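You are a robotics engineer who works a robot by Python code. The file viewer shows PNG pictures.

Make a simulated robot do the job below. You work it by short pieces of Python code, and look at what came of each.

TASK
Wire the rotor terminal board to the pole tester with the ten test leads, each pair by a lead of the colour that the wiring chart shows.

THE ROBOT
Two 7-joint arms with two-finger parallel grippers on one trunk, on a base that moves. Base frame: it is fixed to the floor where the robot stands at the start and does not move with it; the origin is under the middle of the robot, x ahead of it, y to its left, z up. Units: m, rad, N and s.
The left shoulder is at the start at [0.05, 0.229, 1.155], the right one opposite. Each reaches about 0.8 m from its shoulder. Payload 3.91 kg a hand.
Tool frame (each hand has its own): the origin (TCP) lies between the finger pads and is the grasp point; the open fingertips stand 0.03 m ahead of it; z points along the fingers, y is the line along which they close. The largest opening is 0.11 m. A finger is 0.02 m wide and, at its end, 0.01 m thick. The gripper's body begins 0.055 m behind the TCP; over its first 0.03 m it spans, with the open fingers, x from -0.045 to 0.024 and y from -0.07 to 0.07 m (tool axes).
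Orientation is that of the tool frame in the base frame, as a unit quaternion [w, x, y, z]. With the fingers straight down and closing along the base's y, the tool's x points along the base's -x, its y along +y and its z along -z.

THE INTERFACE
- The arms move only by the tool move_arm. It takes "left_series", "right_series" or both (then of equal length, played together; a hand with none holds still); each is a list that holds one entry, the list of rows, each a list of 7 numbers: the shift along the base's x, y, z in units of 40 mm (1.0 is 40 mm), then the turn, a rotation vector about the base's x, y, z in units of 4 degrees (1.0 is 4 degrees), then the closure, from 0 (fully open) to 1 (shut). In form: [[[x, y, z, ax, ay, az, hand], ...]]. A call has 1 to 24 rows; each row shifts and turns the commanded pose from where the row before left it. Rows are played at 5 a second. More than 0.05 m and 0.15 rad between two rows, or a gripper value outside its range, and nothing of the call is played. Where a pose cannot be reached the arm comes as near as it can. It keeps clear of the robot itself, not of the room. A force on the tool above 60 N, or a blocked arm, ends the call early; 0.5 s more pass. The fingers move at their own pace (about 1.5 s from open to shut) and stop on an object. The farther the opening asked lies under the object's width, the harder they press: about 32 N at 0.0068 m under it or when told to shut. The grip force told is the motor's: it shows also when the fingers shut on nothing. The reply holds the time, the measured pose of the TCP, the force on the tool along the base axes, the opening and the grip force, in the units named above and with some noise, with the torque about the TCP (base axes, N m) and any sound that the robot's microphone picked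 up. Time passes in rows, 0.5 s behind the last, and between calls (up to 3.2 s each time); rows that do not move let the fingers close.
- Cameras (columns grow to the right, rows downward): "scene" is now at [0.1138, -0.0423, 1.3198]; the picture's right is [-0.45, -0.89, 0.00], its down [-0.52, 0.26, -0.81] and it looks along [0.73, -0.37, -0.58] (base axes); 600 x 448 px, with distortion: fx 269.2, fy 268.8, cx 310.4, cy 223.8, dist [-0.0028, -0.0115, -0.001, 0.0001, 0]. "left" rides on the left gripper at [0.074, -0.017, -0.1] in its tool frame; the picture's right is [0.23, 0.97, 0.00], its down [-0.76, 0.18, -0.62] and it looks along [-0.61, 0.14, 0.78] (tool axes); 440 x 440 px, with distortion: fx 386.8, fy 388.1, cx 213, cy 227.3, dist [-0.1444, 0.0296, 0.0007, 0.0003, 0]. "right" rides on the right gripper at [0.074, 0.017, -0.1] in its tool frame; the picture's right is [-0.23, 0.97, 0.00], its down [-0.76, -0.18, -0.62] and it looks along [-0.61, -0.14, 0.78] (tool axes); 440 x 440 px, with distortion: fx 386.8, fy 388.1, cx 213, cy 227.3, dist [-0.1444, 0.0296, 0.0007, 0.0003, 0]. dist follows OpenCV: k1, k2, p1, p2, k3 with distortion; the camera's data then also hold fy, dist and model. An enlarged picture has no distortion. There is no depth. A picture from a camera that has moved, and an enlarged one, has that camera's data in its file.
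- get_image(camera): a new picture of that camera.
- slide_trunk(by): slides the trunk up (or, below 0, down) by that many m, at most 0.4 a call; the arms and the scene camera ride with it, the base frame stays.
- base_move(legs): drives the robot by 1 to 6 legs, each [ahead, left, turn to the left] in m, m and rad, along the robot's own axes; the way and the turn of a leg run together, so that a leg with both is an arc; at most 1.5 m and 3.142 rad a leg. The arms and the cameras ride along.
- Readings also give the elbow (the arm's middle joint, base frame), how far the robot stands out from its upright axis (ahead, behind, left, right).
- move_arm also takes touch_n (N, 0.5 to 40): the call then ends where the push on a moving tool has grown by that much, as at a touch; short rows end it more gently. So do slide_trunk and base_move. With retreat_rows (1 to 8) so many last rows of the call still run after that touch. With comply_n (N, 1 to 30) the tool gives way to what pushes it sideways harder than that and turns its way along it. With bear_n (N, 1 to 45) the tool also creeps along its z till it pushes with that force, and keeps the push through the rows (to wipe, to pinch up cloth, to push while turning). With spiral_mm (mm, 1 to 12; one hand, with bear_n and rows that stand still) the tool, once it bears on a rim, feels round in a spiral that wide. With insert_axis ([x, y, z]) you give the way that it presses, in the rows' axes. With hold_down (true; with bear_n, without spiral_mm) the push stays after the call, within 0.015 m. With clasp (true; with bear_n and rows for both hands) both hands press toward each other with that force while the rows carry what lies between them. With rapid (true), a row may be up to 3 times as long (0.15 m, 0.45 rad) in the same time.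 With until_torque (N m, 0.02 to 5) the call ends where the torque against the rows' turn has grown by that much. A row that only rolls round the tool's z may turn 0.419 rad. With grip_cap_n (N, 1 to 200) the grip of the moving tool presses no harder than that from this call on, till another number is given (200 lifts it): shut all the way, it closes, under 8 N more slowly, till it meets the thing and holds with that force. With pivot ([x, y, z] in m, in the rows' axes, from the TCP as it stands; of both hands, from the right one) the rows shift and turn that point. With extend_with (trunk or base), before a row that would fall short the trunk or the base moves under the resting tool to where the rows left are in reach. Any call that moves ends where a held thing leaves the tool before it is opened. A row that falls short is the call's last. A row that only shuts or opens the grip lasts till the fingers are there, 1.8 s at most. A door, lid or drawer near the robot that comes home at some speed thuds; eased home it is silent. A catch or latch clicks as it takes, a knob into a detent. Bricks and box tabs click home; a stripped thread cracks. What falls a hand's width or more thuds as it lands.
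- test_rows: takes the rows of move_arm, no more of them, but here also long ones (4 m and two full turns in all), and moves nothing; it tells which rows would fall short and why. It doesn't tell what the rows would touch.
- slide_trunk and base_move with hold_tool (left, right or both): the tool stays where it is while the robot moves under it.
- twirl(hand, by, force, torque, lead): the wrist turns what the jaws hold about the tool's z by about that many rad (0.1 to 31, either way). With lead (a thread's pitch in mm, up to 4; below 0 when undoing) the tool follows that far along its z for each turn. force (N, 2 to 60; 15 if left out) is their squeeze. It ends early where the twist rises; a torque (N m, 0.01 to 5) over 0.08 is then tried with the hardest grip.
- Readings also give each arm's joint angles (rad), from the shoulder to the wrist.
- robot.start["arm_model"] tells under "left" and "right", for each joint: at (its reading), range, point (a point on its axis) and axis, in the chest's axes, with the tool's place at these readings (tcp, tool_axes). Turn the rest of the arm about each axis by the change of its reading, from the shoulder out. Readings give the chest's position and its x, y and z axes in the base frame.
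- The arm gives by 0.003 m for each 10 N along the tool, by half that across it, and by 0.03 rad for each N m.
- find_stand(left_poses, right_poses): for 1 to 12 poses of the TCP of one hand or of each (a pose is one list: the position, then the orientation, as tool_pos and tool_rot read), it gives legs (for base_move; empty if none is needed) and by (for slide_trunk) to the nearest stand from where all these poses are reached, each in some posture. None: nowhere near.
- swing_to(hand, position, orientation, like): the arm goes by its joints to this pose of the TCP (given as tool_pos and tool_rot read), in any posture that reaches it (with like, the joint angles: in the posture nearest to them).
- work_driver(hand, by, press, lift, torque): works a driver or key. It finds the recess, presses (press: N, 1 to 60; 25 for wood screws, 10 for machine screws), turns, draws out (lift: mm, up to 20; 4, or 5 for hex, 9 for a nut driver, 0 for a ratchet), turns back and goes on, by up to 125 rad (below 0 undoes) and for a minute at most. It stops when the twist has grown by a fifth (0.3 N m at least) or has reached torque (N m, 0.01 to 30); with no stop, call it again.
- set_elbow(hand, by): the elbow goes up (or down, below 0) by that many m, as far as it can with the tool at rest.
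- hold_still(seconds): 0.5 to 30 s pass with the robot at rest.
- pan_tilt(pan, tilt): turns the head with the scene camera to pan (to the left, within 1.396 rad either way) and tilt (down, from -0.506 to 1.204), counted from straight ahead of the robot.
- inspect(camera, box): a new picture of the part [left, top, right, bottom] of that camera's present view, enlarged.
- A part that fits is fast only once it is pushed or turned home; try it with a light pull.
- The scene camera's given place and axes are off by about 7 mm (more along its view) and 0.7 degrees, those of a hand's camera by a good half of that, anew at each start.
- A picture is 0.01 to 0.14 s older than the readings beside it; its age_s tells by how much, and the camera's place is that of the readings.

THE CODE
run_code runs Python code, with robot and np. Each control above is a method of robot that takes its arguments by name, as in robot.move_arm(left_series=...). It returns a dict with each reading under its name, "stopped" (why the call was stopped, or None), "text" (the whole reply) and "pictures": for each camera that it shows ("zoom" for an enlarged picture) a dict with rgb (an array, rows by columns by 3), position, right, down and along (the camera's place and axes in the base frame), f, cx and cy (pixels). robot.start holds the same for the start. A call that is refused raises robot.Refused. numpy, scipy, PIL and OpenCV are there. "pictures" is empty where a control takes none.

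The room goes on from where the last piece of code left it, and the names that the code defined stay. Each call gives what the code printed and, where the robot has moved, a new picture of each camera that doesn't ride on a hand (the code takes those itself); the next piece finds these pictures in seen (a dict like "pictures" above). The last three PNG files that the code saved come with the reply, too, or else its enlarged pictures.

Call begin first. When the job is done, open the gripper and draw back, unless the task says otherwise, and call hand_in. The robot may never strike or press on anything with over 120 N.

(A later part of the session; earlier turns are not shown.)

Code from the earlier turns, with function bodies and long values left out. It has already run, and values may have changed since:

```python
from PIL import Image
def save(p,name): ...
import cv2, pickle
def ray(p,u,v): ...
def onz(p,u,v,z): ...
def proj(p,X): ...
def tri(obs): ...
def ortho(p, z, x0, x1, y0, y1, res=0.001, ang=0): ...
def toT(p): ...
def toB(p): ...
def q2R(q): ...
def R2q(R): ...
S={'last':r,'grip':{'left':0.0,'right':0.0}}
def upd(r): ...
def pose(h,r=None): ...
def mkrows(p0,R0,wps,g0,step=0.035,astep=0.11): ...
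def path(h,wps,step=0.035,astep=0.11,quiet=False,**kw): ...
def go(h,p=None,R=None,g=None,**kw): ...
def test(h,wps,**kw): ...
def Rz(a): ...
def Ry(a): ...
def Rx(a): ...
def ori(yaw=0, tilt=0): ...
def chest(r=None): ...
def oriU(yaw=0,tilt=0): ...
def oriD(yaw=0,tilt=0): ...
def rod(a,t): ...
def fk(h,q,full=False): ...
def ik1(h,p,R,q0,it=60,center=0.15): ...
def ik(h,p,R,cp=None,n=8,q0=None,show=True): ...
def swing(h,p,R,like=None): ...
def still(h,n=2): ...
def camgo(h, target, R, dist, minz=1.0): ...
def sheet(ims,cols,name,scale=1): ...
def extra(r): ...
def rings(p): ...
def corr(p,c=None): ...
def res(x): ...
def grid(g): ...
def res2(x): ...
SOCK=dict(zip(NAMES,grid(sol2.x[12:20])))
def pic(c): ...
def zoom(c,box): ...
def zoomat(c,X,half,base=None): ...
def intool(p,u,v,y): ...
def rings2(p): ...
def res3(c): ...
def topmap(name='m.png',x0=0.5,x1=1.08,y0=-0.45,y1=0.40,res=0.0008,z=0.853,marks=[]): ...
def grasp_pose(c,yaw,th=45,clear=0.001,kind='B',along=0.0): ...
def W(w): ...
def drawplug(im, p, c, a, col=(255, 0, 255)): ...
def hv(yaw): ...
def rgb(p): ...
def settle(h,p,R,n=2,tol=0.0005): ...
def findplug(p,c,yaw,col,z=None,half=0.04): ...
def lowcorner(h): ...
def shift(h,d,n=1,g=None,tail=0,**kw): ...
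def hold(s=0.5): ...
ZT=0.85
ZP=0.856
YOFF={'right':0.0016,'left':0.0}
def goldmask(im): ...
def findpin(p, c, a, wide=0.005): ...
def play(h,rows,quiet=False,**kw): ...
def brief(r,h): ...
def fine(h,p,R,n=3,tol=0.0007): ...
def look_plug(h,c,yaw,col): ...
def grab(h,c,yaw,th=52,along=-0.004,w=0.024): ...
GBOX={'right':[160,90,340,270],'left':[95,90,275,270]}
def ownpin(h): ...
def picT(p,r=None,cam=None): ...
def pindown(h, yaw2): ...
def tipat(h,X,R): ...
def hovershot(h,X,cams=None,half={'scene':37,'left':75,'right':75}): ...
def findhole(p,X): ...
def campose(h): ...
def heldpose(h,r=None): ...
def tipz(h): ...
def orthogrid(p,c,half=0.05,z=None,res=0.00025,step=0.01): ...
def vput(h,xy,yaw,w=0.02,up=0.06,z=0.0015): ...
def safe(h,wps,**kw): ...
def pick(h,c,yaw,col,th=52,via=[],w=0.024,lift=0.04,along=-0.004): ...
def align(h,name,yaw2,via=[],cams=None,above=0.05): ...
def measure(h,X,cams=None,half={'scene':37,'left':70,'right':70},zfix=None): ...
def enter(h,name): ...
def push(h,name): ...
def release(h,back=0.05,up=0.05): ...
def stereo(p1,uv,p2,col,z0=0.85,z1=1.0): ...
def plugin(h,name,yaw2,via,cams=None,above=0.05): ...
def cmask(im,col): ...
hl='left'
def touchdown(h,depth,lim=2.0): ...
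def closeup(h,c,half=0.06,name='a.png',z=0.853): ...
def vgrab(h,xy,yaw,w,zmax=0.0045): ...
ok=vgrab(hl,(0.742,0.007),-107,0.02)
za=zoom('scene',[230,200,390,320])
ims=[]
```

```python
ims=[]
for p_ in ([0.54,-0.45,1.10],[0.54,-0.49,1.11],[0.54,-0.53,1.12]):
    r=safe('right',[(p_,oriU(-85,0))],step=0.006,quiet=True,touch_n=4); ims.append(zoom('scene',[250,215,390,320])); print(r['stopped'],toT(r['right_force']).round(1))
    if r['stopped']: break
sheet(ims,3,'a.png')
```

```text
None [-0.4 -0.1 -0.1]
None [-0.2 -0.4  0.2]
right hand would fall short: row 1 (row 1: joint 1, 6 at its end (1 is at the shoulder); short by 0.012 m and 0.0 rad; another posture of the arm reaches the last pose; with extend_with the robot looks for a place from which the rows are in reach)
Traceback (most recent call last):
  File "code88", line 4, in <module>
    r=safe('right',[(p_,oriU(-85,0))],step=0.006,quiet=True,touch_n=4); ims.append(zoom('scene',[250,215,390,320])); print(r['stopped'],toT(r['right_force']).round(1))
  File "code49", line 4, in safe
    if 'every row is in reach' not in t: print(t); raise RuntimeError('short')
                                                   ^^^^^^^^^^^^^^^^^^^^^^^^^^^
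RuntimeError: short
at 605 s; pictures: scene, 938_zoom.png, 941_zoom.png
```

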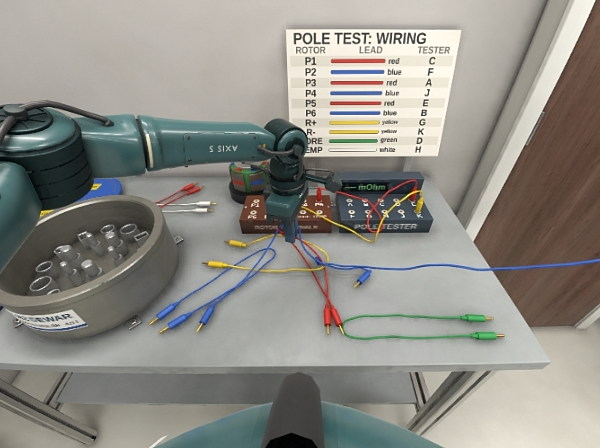

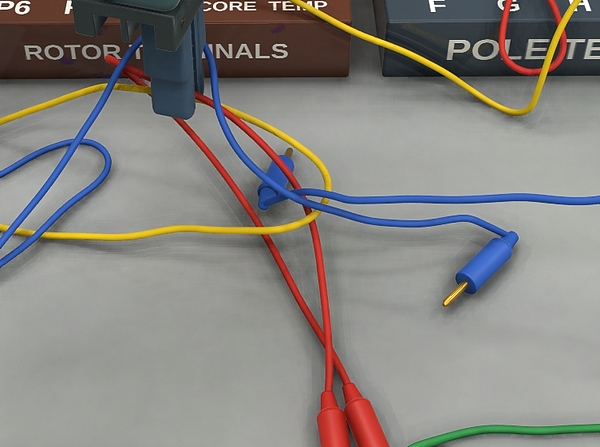

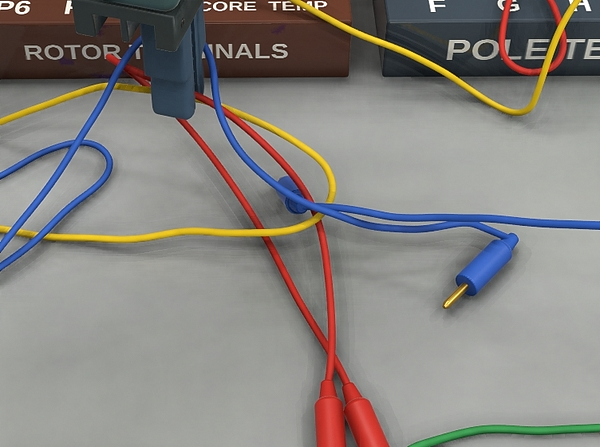

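```python
za=zoom('scene',[290,235,380,300]); pb=pic(hl); sheet([za,pb],2,'a.png',1.3)
```

```text
at 605 s; pictures: a.png
```

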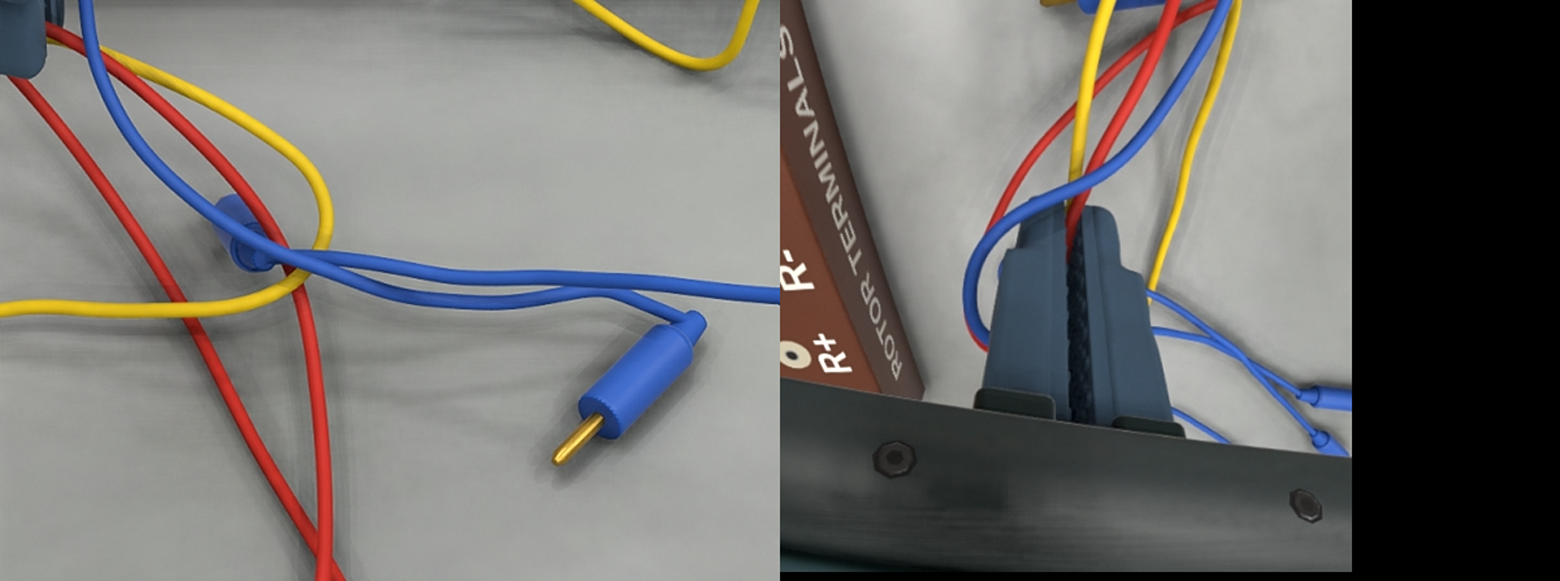

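```python
Rr_=Ry(-50)@oriU(-85,0)
ims=[]
safe('right',[([0.63,-0.44,1.17],Rr_)],step=0.008,quiet=True)
for p_ in ([0.67,-0.42,1.26],[0.68,-0.42,1.30],[0.68,-0.42,1.35]):
    r=safe('right',[(p_,Rr_)],step=0.006,quiet=True,touch_n=4); ims.append(zoom('scene',[270,180,430,300])); print(r['stopped'],toT(r['right_force']).round(1))
    if r['stopped']: break
sheet(ims,3,'a.png')
```

```text
None [0.  0.4 0.1]
None [-0.2 -0.1 -1.6]
None [-0.2  0.3  0.2]
at 618 s; pictures: scene, a.png
```

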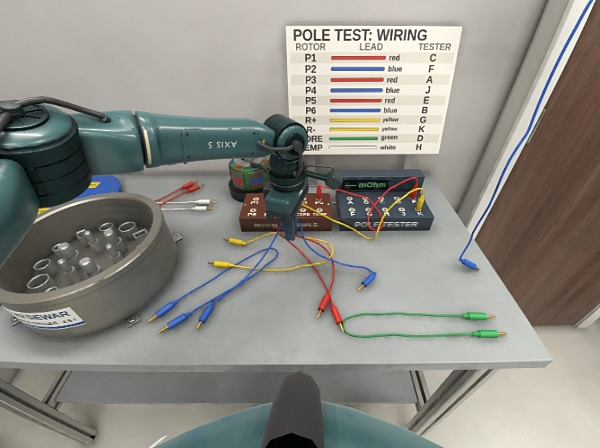

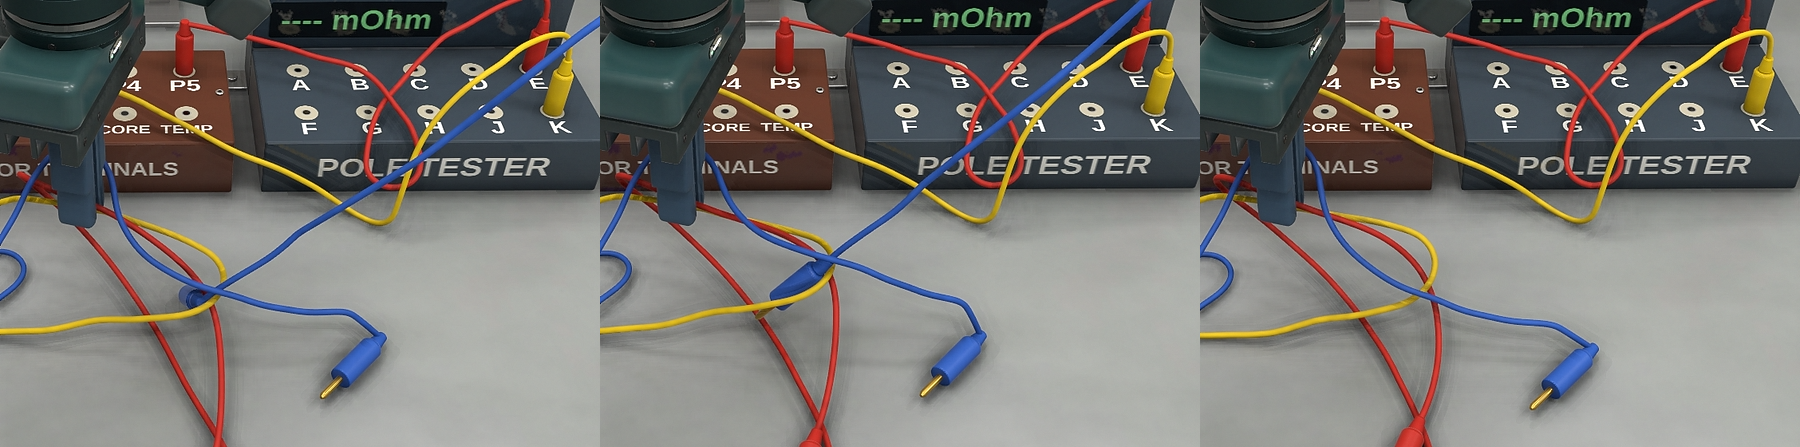

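```python
safe('right',[([0.69,-0.36,1.37],Rr_),([0.69,-0.30,1.33],Rr_),([0.70,-0.24,1.22],Rr_),([0.69,-0.22,1.12],Ry(-25)@oriU(-85,0))],step=0.012,quiet=True)
P,Rl=pose(hl); go(hl,[P[0],P[1],0.895],Rl,step=0.008,quiet=True); go(hl,[P[0],P[1],0.885],Rl,step=0.003,touch_n=4,quiet=True)
shift(hl,[0,0,0],g=W(0.014),tail=2,quiet=True); shift(hl,[0,0,0.07],n=7,quiet=True)
safe(hl,[([0.70,0.08,1.04],oriU(-60,20)),([0.66,0.25,1.13],oriU(-20,40))],quiet=True)
```

```text
at 636 s; pictures: scene
```

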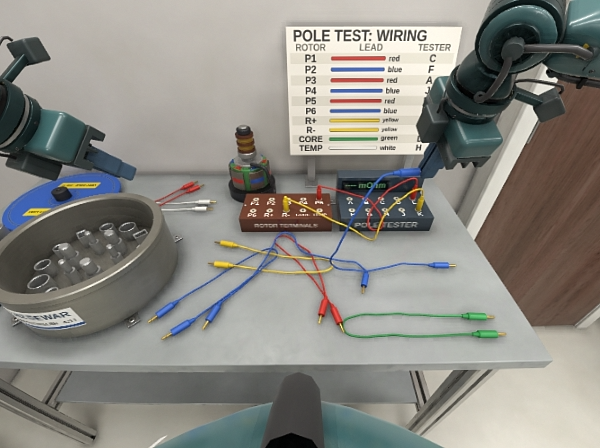

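```python
h='right'
safe(h,[([0.67,-0.32,1.02],oriU(-85,0)),([0.655,-0.385,0.91],oriU(-80,0))],step=0.012,quiet=True)
vput(h,(0.655,-0.385),-80,w=0.016)
safe(h,[([0.64,-0.38,1.06],oriU(-50,35))],quiet=True)
o=topmap(x0=0.5,x1=0.9,y0=-0.45,y1=0.3,res=0.0006)
```

```text
right t 646.3 p [ 0.654  -0.3852  0.9428] z [ 0.002 -0.001 -1.   ] y [-0.984 -0.176 -0.002] F [-0.6  1.2  0.4] w 0.0166 gf 0.0
at 648 s; pictures: scene, m.png
```

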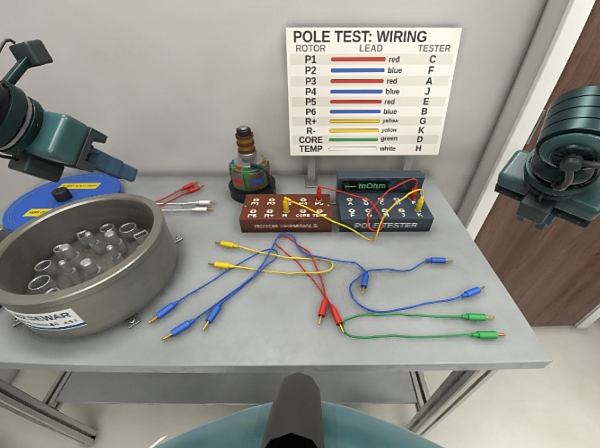

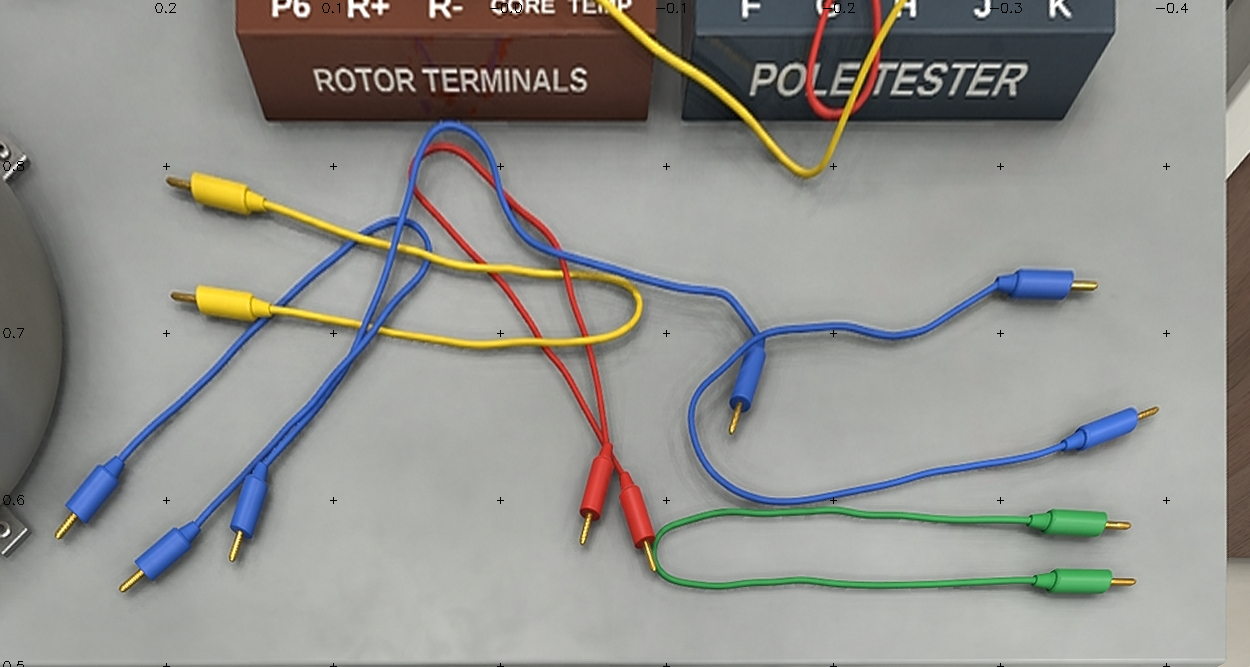

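```python
def relocate(h,xy,yaw,w,xy2,yaw2,via=[],lift=0.04,mid=[],wopen=None):
    safe(h,via+[([xy[0],xy[1],0.96],oriU(yaw,0),W(w))],quiet=True)
    if not vgrab(h,xy,yaw,w): shift(h,[0,0,0.05],n=3); return False
    if S['last'][h+'_gripper_width']<0.0008: print('empty'); shift(h,[0,0,0.05],n=3); return False
    z=ZT+0.03+lift
    safe(h,[([xy[0],xy[1],z],oriU(yaw,0))]+mid+[([xy2[0],xy2[1],z],oriU(yaw2,0))],step=0.012,quiet=True)
    vput(h,xy2,yaw2,w=wopen or w,z=0.003); return True
relocate('right',(0.648,-0.113),0,0.022,(0.66,-0.215),0,lift=0.035)
safe('right',[([0.64,-0.38,1.06],oriU(-40,35))],quiet=True)
safe(hl,[([0.58,0.17,1.0],oriU(-100,15),W(0.06)),([0.575,0.19,0.96],oriU(-50,0))],quiet=True); hold(0.5); print(S['last']['left_joint angles'])
pb,zA=closeup(hl,[0.59,0.18])
```

```text
touch: corner z 0.8501 F [0.2 2.1 2.6]
right t 659.5 p [ 0.6493 -0.1126  0.8801] z [ 0.003 -0.004 -1.   ] y [ 0.008 -1.     0.004] F [-0.7  1.1  2.7] w 0.0022 gf 31.9 
right t 667.1 p [ 0.6606 -0.2152  0.9395] z [ 0.005 -0.003 -1.   ] y [ 0.008 -1.     0.003] F [ 0.6 -0.6  0.1] w 0.0223 gf 0.1 
[1.965, 0.986, -2.04, 2.178, -1.468, 1.339, 0.257]
at 675 s; pictures: scene, a.png
```

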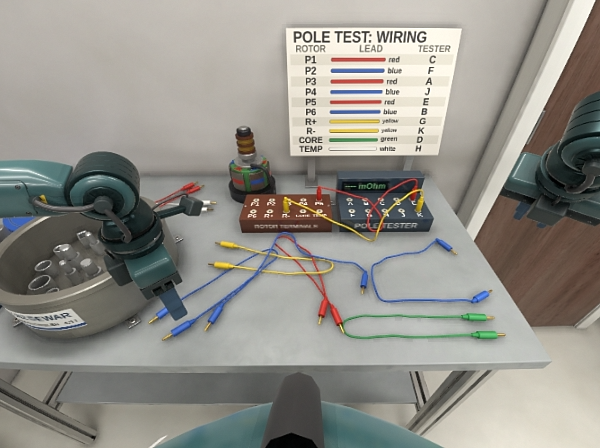

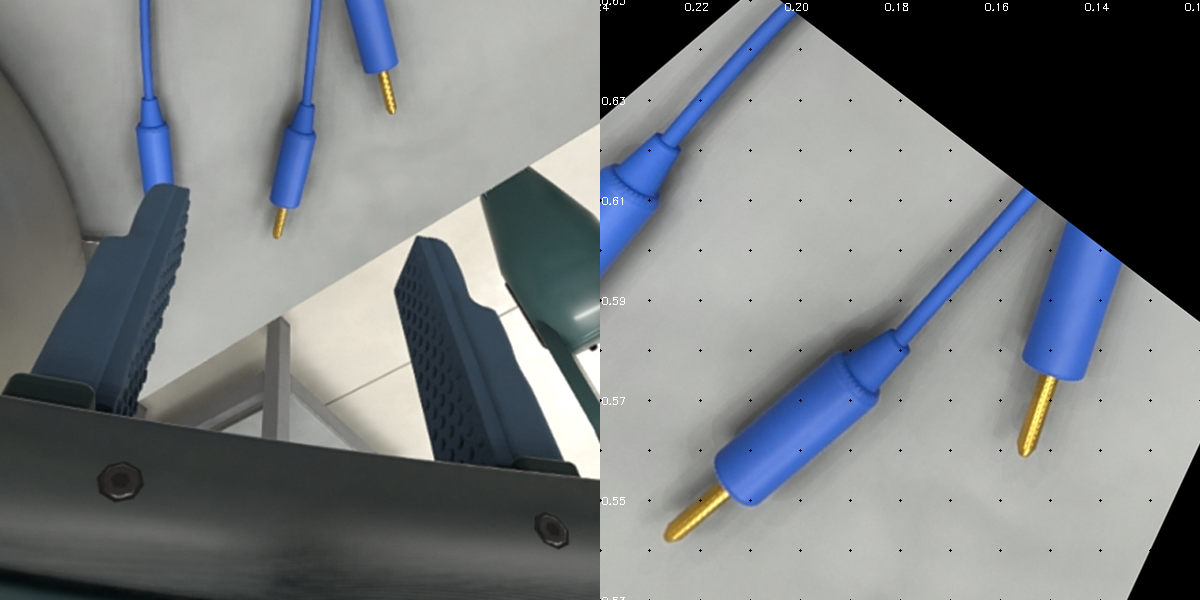

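```python
relocate(hl,(0.5635,0.2015),-47,0.028,(0.575,0.02),5,lift=0.06,mid=[([0.575,0.11,0.97],oriU(-20,0))])
safe(hl,[([0.73,0.07,1.03],oriU(-10,35),0.0)],quiet=True); hold(0.5)
pb,zA=closeup(hl,[0.73,0.04],half=0.11)
```

```text
touch: corner z 0.8500 F [-0.7  0.7  2.8]
left t 684.6 p [0.5652 0.1998 0.8805] z [-0.001  0.004 -1.   ] y [-0.729 -0.684 -0.002] F [-0.6 -1.3  2.5] w 0.0116 gf 32.4 
left t 694.6 p [0.5778 0.0205 0.9395] z [ 0.     0.008 -1.   ] y [ 0.089 -0.996 -0.008] F [0.6 1.  0.5] w 0.0277 gf 0.1
at 697 s; pictures: scene, a.png
```

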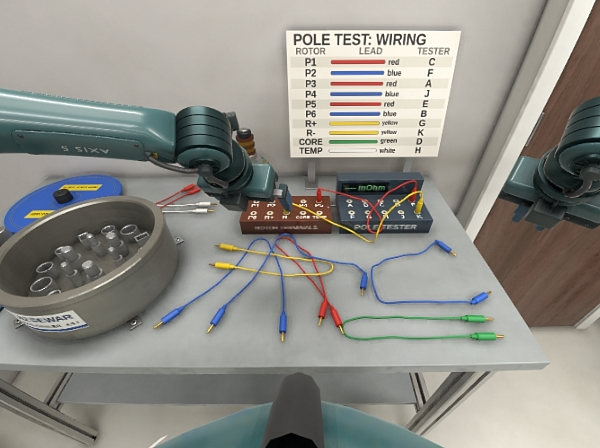

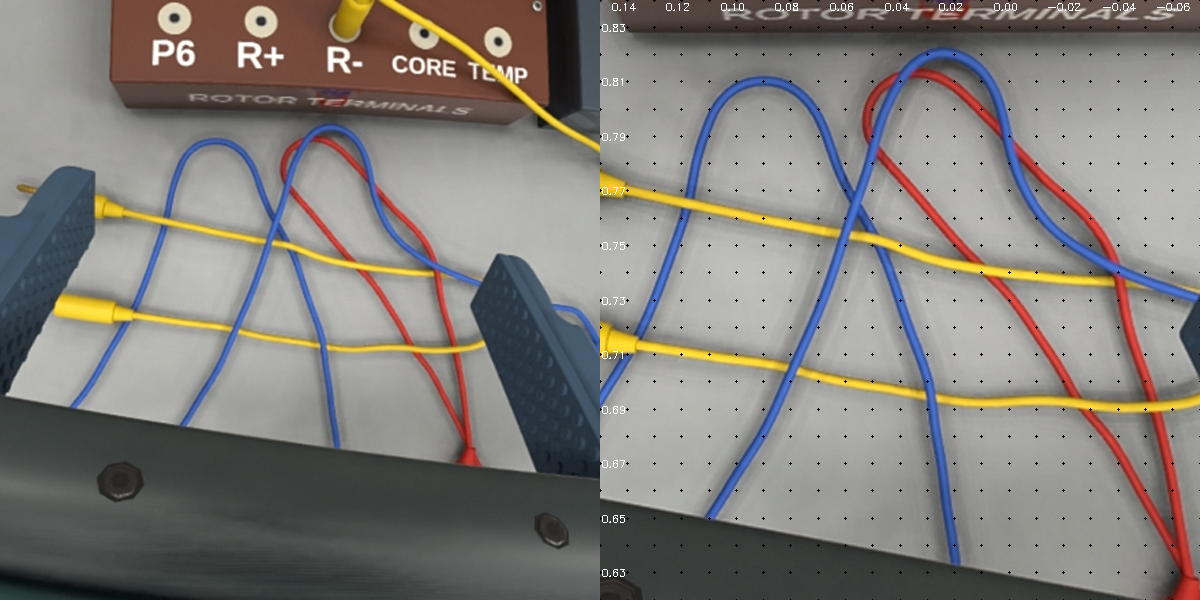

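```python
safe(hl,[([0.66,0.25,1.13],oriU(-20,40))],quiet=True)
o=topmap(x0=0.5,x1=0.9,y0=-0.45,y1=0.3,res=0.0006,z=0.856)
```

```text
at 699 s; pictures: scene, m.png
```

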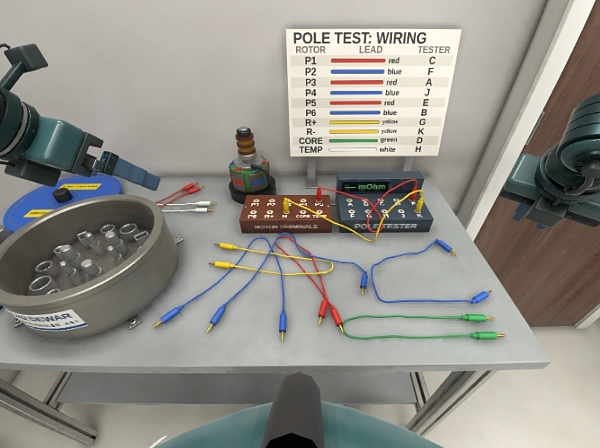

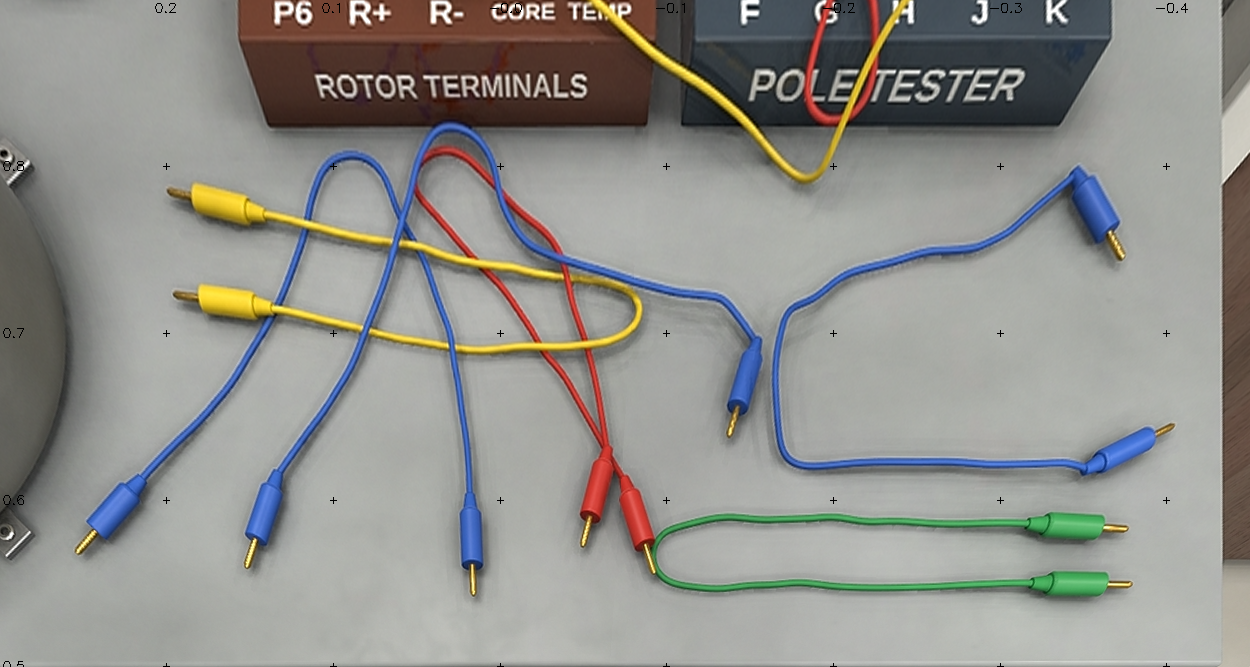

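```python
h='right'
relocate(h,(0.669,-0.144),-17,0.024,(0.685,-0.235),95,lift=0.025,wopen=0.024)
safe(h,[([0.68,-0.24,0.98],oriU(0,10))],quiet=True)
ims=pick(h,(0.685,-0.235),-85,'blue',along=-0.006); sheet(ims,2,'b.png')
```

```text
touch: corner z 0.8547 F [1.2 0.2 2.6]
too high
right t 712.3 p [ 0.6686 -0.1435  0.9317] z [ 0.004 -0.002 -1.   ] y [-0.292 -0.956  0.001] F [ 0.1  1.  -0.3] w 0.024 gf 0.1 
no plug
Traceback (most recent call last):
  File "code96", line 5, in <module>
    ims=pick(h,(0.685,-0.235),-85,'blue',along=-0.006); sheet(ims,2,'b.png')
  File "code52", line 6, in pick
    sheet([im0],1,'a.png'); raise RuntimeError('plug not where expected')
                            ^^^^^^^^^^^^^^^^^^^^^^^^^^^^^^^^^^^^^^^^^^^^^
RuntimeError: plug not where expected
at 718 s; pictures: scene, a.png
```

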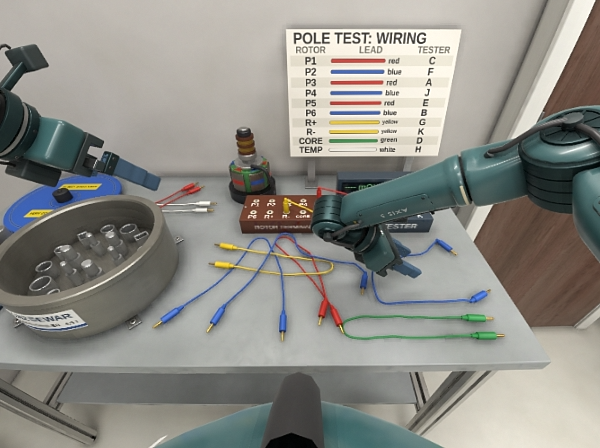

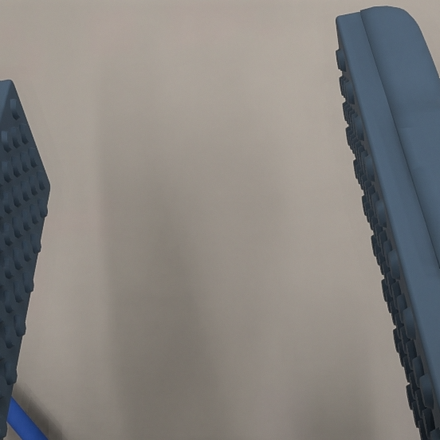

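```python
_rel=relocate
def relocate(*a,**k):
    if not _rel(*a,**k): raise RuntimeError('relocate failed')
def vlook(h,c,yaw,col,tyaw,via=[]):
    safe(h,via+[([c[0],c[1],0.95],oriU(tyaw,0),W(0.05))],quiet=True); hold(0.5); return look_plug(h,c,yaw,col)
shift(h,[0,0,0.04],n=2,quiet=True)
c,yaw,im0=vlook(h,(0.669,-0.144),163,'blue',-17,via=[([0.67,-0.2,0.98],oriU(-50,20))])
g=c+0.029*hv(yaw); g2=np.array([0.685,-0.235,0])+0.029*hv(-85)
relocate(h,g[:2],yaw-180,0.013,g2[:2],95,lift=0.025,wopen=0.014)
safe(h,[([0.68,-0.3,1.0],oriU(0,10))],quiet=True)
z=zoomat('scene',[0.685,-0.235,ZP],50); sheet([im0,orthogrid(z,[0.68,-0.24])],2,'a.png')
```

```text
plug [ 0.6709 -0.1465] yaw 163.3 len 0.0383 wid 0.0128
 by tip [ 0.6703 -0.1463] diff mm [ 0.5 -0.2]
touch: corner z 0.8498 F [-0.   2.2  2.6]
right t 732.9 p [ 0.6413 -0.1385  0.8798] z [ 0.002  0.002 -1.   ] y [-0.291 -0.957 -0.003] F [-0.8  1.7  2.9] w 0.0028 gf 31.8 
right t 742.1 p [ 0.6865 -0.2643  0.9433] z [ 0.007  0.003 -1.   ] y [0.996 0.087 0.007] F [-0.3  0.2 -1.1] w 0.0134 gf 0.0
at 746 s; pictures: scene, a.png
```

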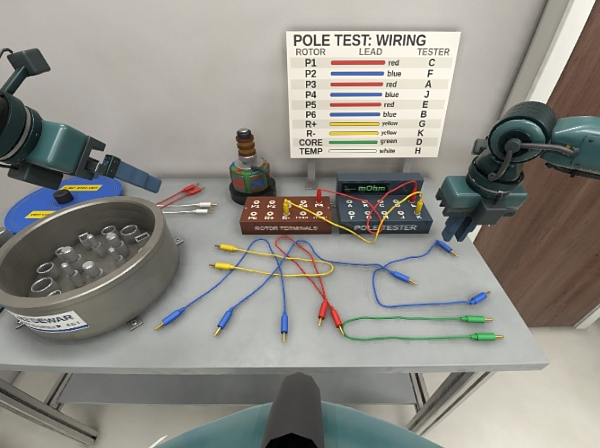

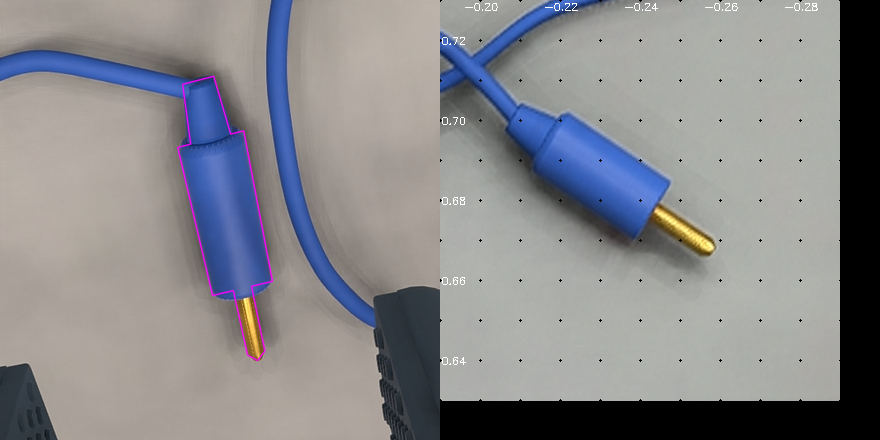

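```python
for th in (45,52):
    p,R=grasp_pose((0.686,-0.23),-123,th); print(th); ik('right',p,R,n=4)
    print(test(h,[([0.68,-0.26,0.99],oriU(-70,20)),(p+[0,0,0.08],R),(p,R)])['text'])
```

```text
45
   right [ 1.57  0.13 -2.17  1.01 -1.37  1.84  2.96] margin 0.04 elbow [ 0.57 -0.28  1.15] cur
every row is in reach
52
   right [ 1.51  0.05 -2.18  0.86 -1.41  1.95  2.9 ] margin 0.05 elbow [ 0.57 -0.26  1.13] cur
every row is in reach
at 746 s; pictures: scene
```

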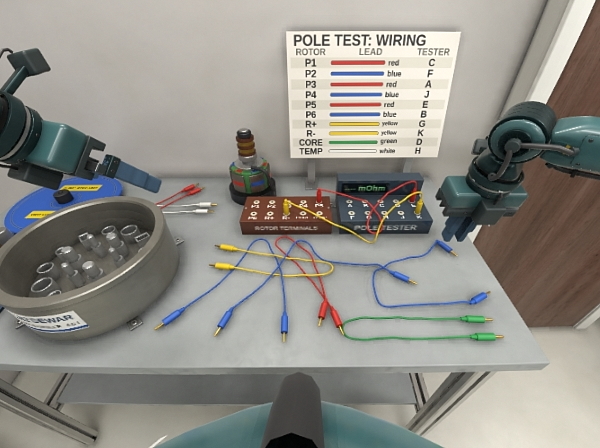

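```python
ims=pick(h,(0.686,-0.23),-123,'blue',th=50,along=-0.006,via=[([0.68,-0.26,0.99],oriU(-70,20))]); sheet(ims,2,'b.png')
R=pindown(h,40)
ok=plugin(h,'F',40,[([0.70,-0.2,0.97],oriU(-115,10)),(tipat(h,[0.76,-0.15,0.93],pindown(h,55)),pindown(h,55)),(tipat(h,[0.82,-0.14,0.93],R),R)],above=0.03)
```

```text
plug [ 0.6869 -0.2286] yaw -123.7 len 0.0375 wid 0.0129
 by tip [ 0.6861 -0.2294] diff mm [-0.1  0.2]
touch: corner z 0.8500 F [-0.4 -0.1  2.5]
right t 762.2 p [ 0.7007 -0.2095  0.8768] z [-0.416 -0.637 -0.649] y [-0.837  0.548 -0.002] F [0.6 1.6 3.5] w 0.0114 gf 32.5 
held (array([-0.0003,  0.0006,  0.0312]), array([0.6492, 0.    , 0.7606])) tip px [113.1  15.1] [-0.135 -0.991] corner ahead 0.0058
right t 763.4 p [ 0.6986 -0.2111  0.9165] z [-0.415 -0.637 -0.649] y [-0.838  0.546 -0.001] F [-0.5  0.1  0.3] w 0.0114 gf 31.6 
own tip px (array([112.8,  15.1]), array([-0.137, -0.991]), np.float64(0.0139)) pred [113.1  15.1]
   right hole err [1.  0.9] tip err [-0.1 -0.1] angle -0.0
   scene hole err [-0.1 -0.4] tip err [1.1 0.2] angle 0.6
  tip - socket mm: model [-0.3  0.9  6.8] seen [-0.7 -0.5  6.3]
   right hole err [0.9 0.1] tip err [-0.1 -0.2] angle -0.0
   scene hole err [-0.1 -0.4] tip err [ 1.  -0.6] angle -0.3
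  tip - socket mm: model [0.9 0.5 7. ] seen [ 0.9 -0.5  7. ]
   right hole err [0.3 0.3] tip err [-0.1 -0.1] angle 0.0
   scene hole err [-0.1 -0.4] tip err [ 0.5 -0.3] angle -0.8
  tip - socket mm: model [1.  1.4 7.4] seen [0.7 0.8 7.3]
[1.97, 0.398, -2.457, 1.354, -0.78, 0.318, 2.899]
 enter: tip mm [-0.7  1.1 -5.6] F [-0.9 -0.7  3.1] 
 push [-0.4  1.4 -9.4] [-1.  -2.   3.7]
 push [ -1.2   1.2 -12.5] [-1.  -1.6  4.8]
 push [ -0.9   1.6 -12.2] [-2.2 -1.9  7.5]
 push [ -0.2   1.7 -17. ] [-3.2 -3.   8.2] heard: snap
 push [  1.    1.6 -17.2] [-5.2 -4.  13.3]
SEATED
at 784 s; pictures: scene, b.png, a.png
```

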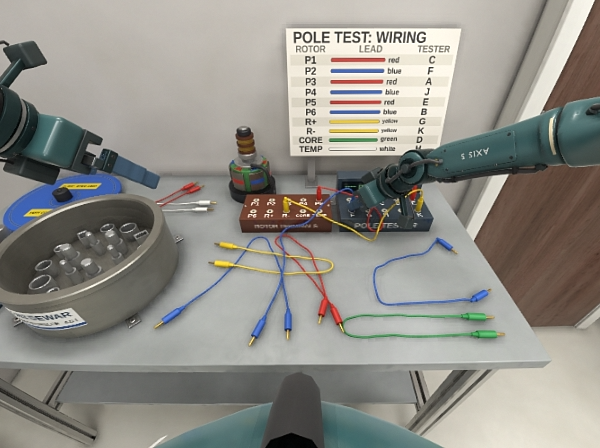

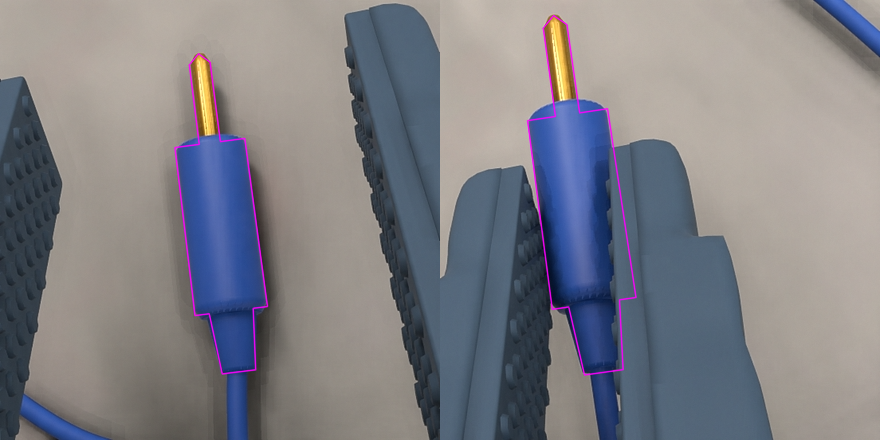

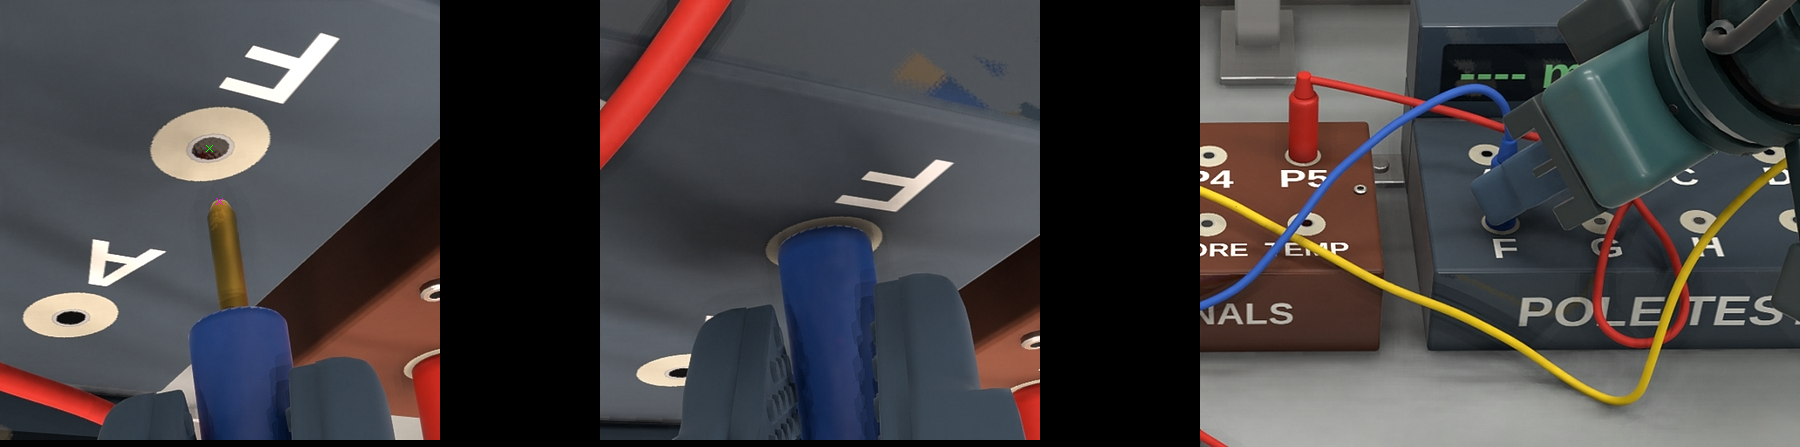

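```python
release(h)
def park(h):
    P,Rr=pose(h)
    if h=='right': safe(h,[([0.72,-0.3,1.06],oriU(-80,5)),([0.64,-0.38,1.08],oriU(-40,35))],quiet=True)
park(h)
def mapplug(c,yaw,col):
    z=zoomat('scene',[c[0],c[1],ZP],37); o=findplug(z,c,yaw,col); return (o[0][:2],o[1]) if o else None
c,yaw=mapplug((0.575,0.09),160,'blue')
for th in (45,50):
    p,R=grasp_pose(c,yaw,th); print(th); ik('left',p,R,n=4)
    print(test(hl,[([0.62,0.15,1.05],oriU(-100,10)),(p+[0,0,0.08],R),(p,R)])['text'])
o=topmap(x0=0.5,x1=1.0,y0=-0.3,y1=0.3)
```

```text
F before opening [1.5 1.1 6.2]
plug [0.5679 0.0588] yaw 161.0 len 0.0445 wid 0.0145
45
   left [ 1.47  0.23 -1.89  1.3  -1.05  1.81 -2.41] margin 0.20 elbow [0.56 0.25 1.12] cur
   left [ 1.45  0.23 -1.86  1.3   2.07 -1.83  0.74] margin 0.18 elbow [0.56 0.25 1.11] 
every row is in reach
50
   left [ 1.45  0.18 -1.91  1.2  -1.    1.88 -2.45] margin 0.13 elbow [0.56 0.24 1.11] cur
   left [ 1.43  0.19 -1.88  1.2   2.11 -1.89  0.7 ] margin 0.11 elbow [0.56 0.24 1.11] 
every row is in reach
at 795 s; pictures: scene, m.png
```

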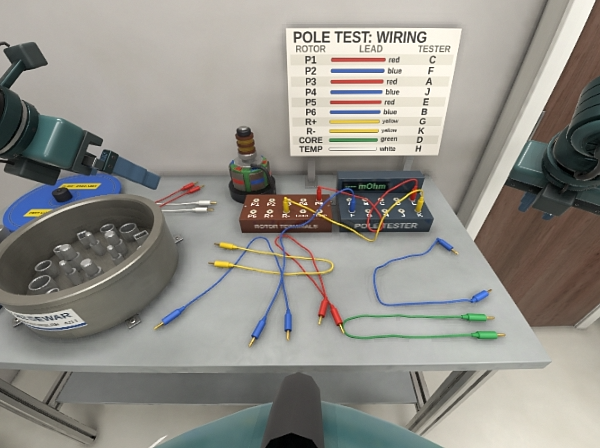

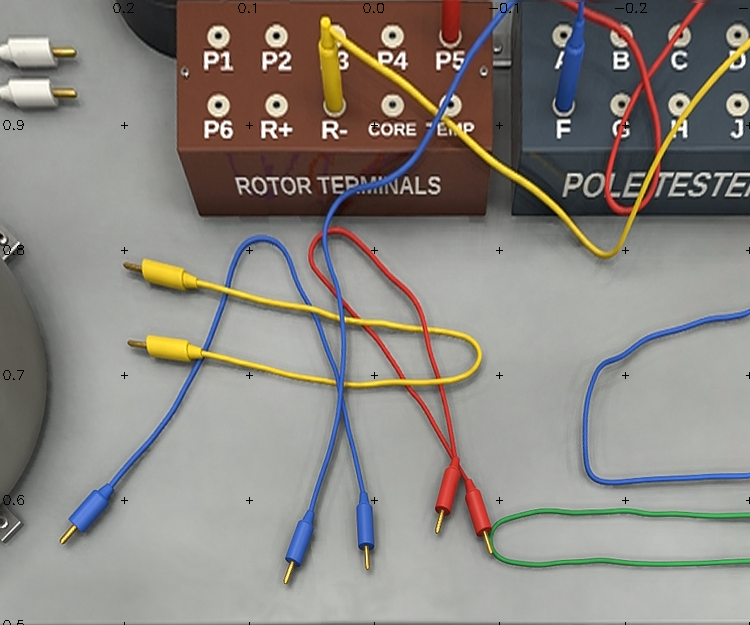

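```python
hl='left'; GBOX['left']=[85,80,275,270]; GBOX['right']=[155,80,345,270]
ims=pick(hl,(0.566,0.06),161,'blue',th=50,along=-0.005,via=[([0.62,0.15,1.05],oriU(-100,10))]); sheet(ims,2,'b.png')
R=pindown(hl,0)
ims=align(hl,'P2',0,via=[([0.62,0.07,0.97],oriU(170,15)),(tipat(hl,[0.72,0.07,0.93],R),R),(tipat(hl,[0.82,0.065,0.94],R),R)],above=0.04)
sheet(ims,2,'a.png')
```

```text
plug [0.5639 0.059 ] yaw 159.7 len 0.0377 wid 0.0131
 by tip [0.5631 0.0592] diff mm [ 0.3 -0.2]
touch: corner z 0.8503 F [-1.2  0.5  2.8]
left t 813.5 p [0.5807 0.0532 0.8759] z [-0.721  0.264 -0.641] y [0.343 0.939 0.001] F [1.2 1.9 3.1] w 0.0117 gf 31.6 
held (array([-0.0035,  0.0001,  0.0264]), array([0.6412, 0.    , 0.7674])) tip px [331.7  77. ] [ 0.146 -0.989] corner ahead 0.0114
left t 814.7 p [0.581  0.0522 0.916 ] z [-0.72   0.262 -0.642] y [ 0.342  0.94  -0.001] F [-0.7 -1.   0.5] w 0.0117 gf 31.8 
own tip px (array([331.7,  77. ]), array([ 0.147, -0.989]), np.float64(0.0139)) pred [331.7  77. ]
   left hole err [-0.2 -1.6] tip err [ 0.1 -0.5] angle 0.0
   scene unused
  tip - socket mm: model [-1.5 -1.4  6.2] seen [ 0.  -0.7  6.4]
[1.742, 0.248, -2.086, 1.159, -1.894, 0.82, -1.969]
at 824 s; pictures: scene, b.png, a.png
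```

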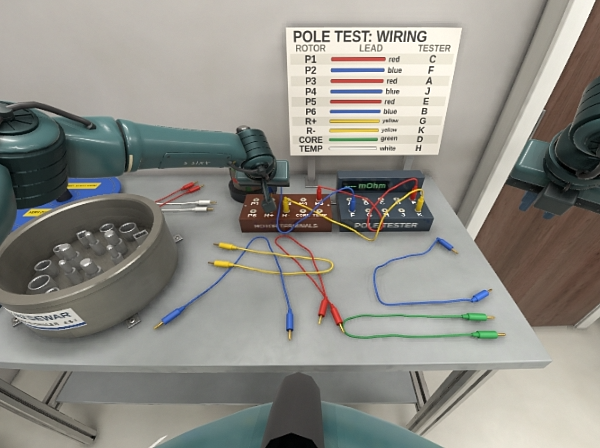

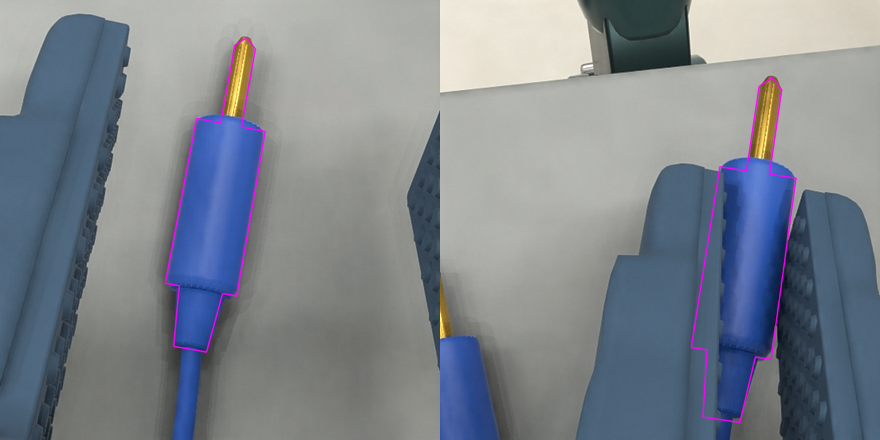

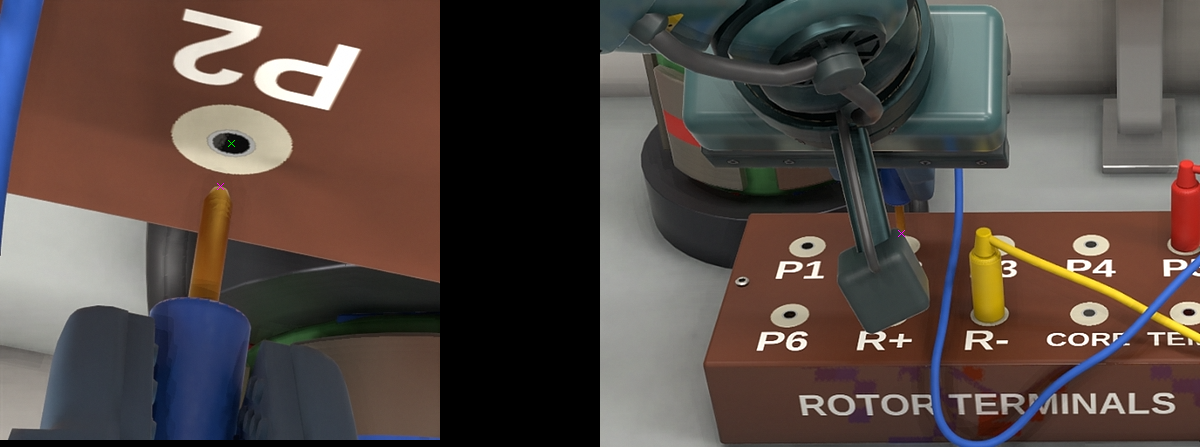

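```python
def park(h):
    if h=='right': safe(h,[([0.72,-0.3,1.06],oriU(-80,5)),([0.64,-0.38,1.08],oriU(-40,35))],quiet=True)
    else: safe(h,[([0.72,0.14,1.06],oriU(-140,0)),([0.66,0.25,1.13],oriU(-20,40))],quiet=True)
ok=enter(hl,'P2') and push(hl,'P2')
ims2,zs=hovershot(hl,SOCK['P2'])
if ok: release(hl); park(hl)
def boards(name='c.png'):
    sheet([zoom('scene',[235,175,340,255]),zoom('scene',[330,175,435,255])],2,name)
boards(); sheet([zs[0]],1,'a.png')
```

```text
enter: tip mm [-1.2  0.2 -5.3] F [ 1.4 -0.2  2.3] 
 push [ -1.   -0.3 -11.7] [ 1.7 -0.1  2. ]
 push [ -0.4  -1.3 -12. ] [-1.1  0.2  5. ]
 push [ -1.1   1.  -12. ] [-1.   0.3  8.9]
 push [ -1.7   0.5 -17.2] [-1.3  0.8  7.2] heard: snap
 push [ -1.9   0.6 -17.5] [-3.3  2.7 12.1]
F before opening [2.5 0.2 5.2]
at 844 s; pictures: scene, c.png, a.png
```

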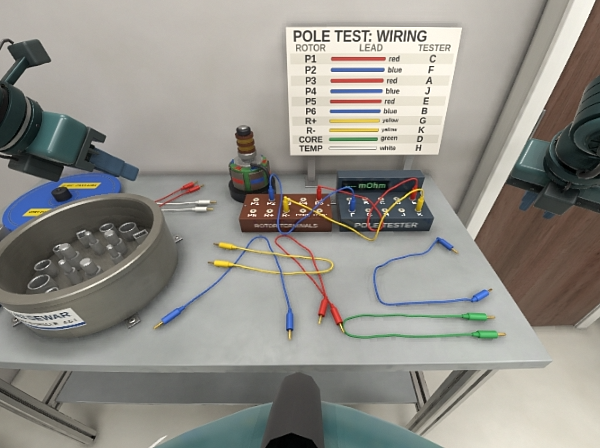

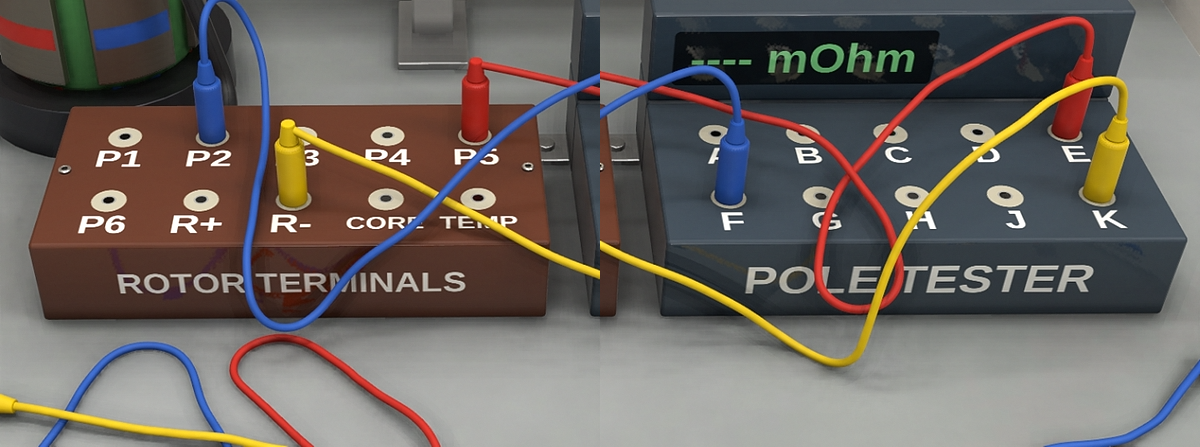

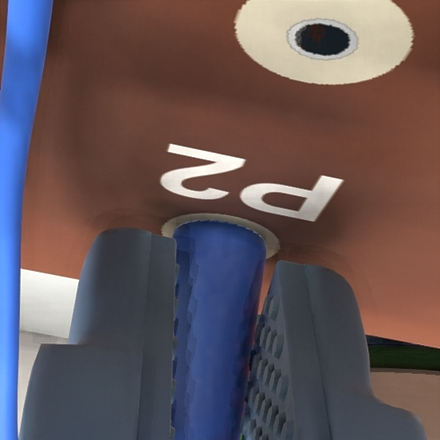

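```python
c,yaw=mapplug((0.777,0.167),70,'yellow')
ims=pick(hl,c,yaw,'yellow',th=46,along=-0.006,via=[([0.74,0.16,1.05],oriU(45,40))]); sheet(ims,2,'b.png'); print(S['last']['left_joint angles'])
```

```text
plug [0.7749 0.1663] yaw 74.2 len 0.0430 wid 0.0170
plug [0.7736 0.1657] yaw 76.4 len 0.0375 wid 0.0128
 by tip [0.7739 0.1664] diff mm [-0.  -0.5]
touch: corner z 0.8499 F [ 1.9 -0.7  2.4]
left t 857.6 p [0.7648 0.1466 0.8788] z [ 0.17   0.702 -0.691] y [ 0.972 -0.235  0.001] F [-0.4 -0.2  1.8] w 0.0114 gf 32.3 
held (array([-0.0003, -0.0001,  0.0316]), array([0.6919, 0.    , 0.722 ])) tip px [336.9  42. ] [ 0.145 -0.989] corner ahead 0.0060
left t 858.7 p [0.7665 0.1451 0.9174] z [ 0.17   0.7   -0.693] y [ 0.972 -0.234  0.002] F [-0.4 -0.6  0.7] w 0.0114 gf 31.9 
own tip px (array([337.2,  42.1]), array([ 0.149, -0.989]), np.float64(0.0135)) pred [336.5  42.3]
[1.714, 0.108, -2.208, 1.206, -1.752, 1.642, 2.419]
at 859 s; pictures: scene, b.png
```

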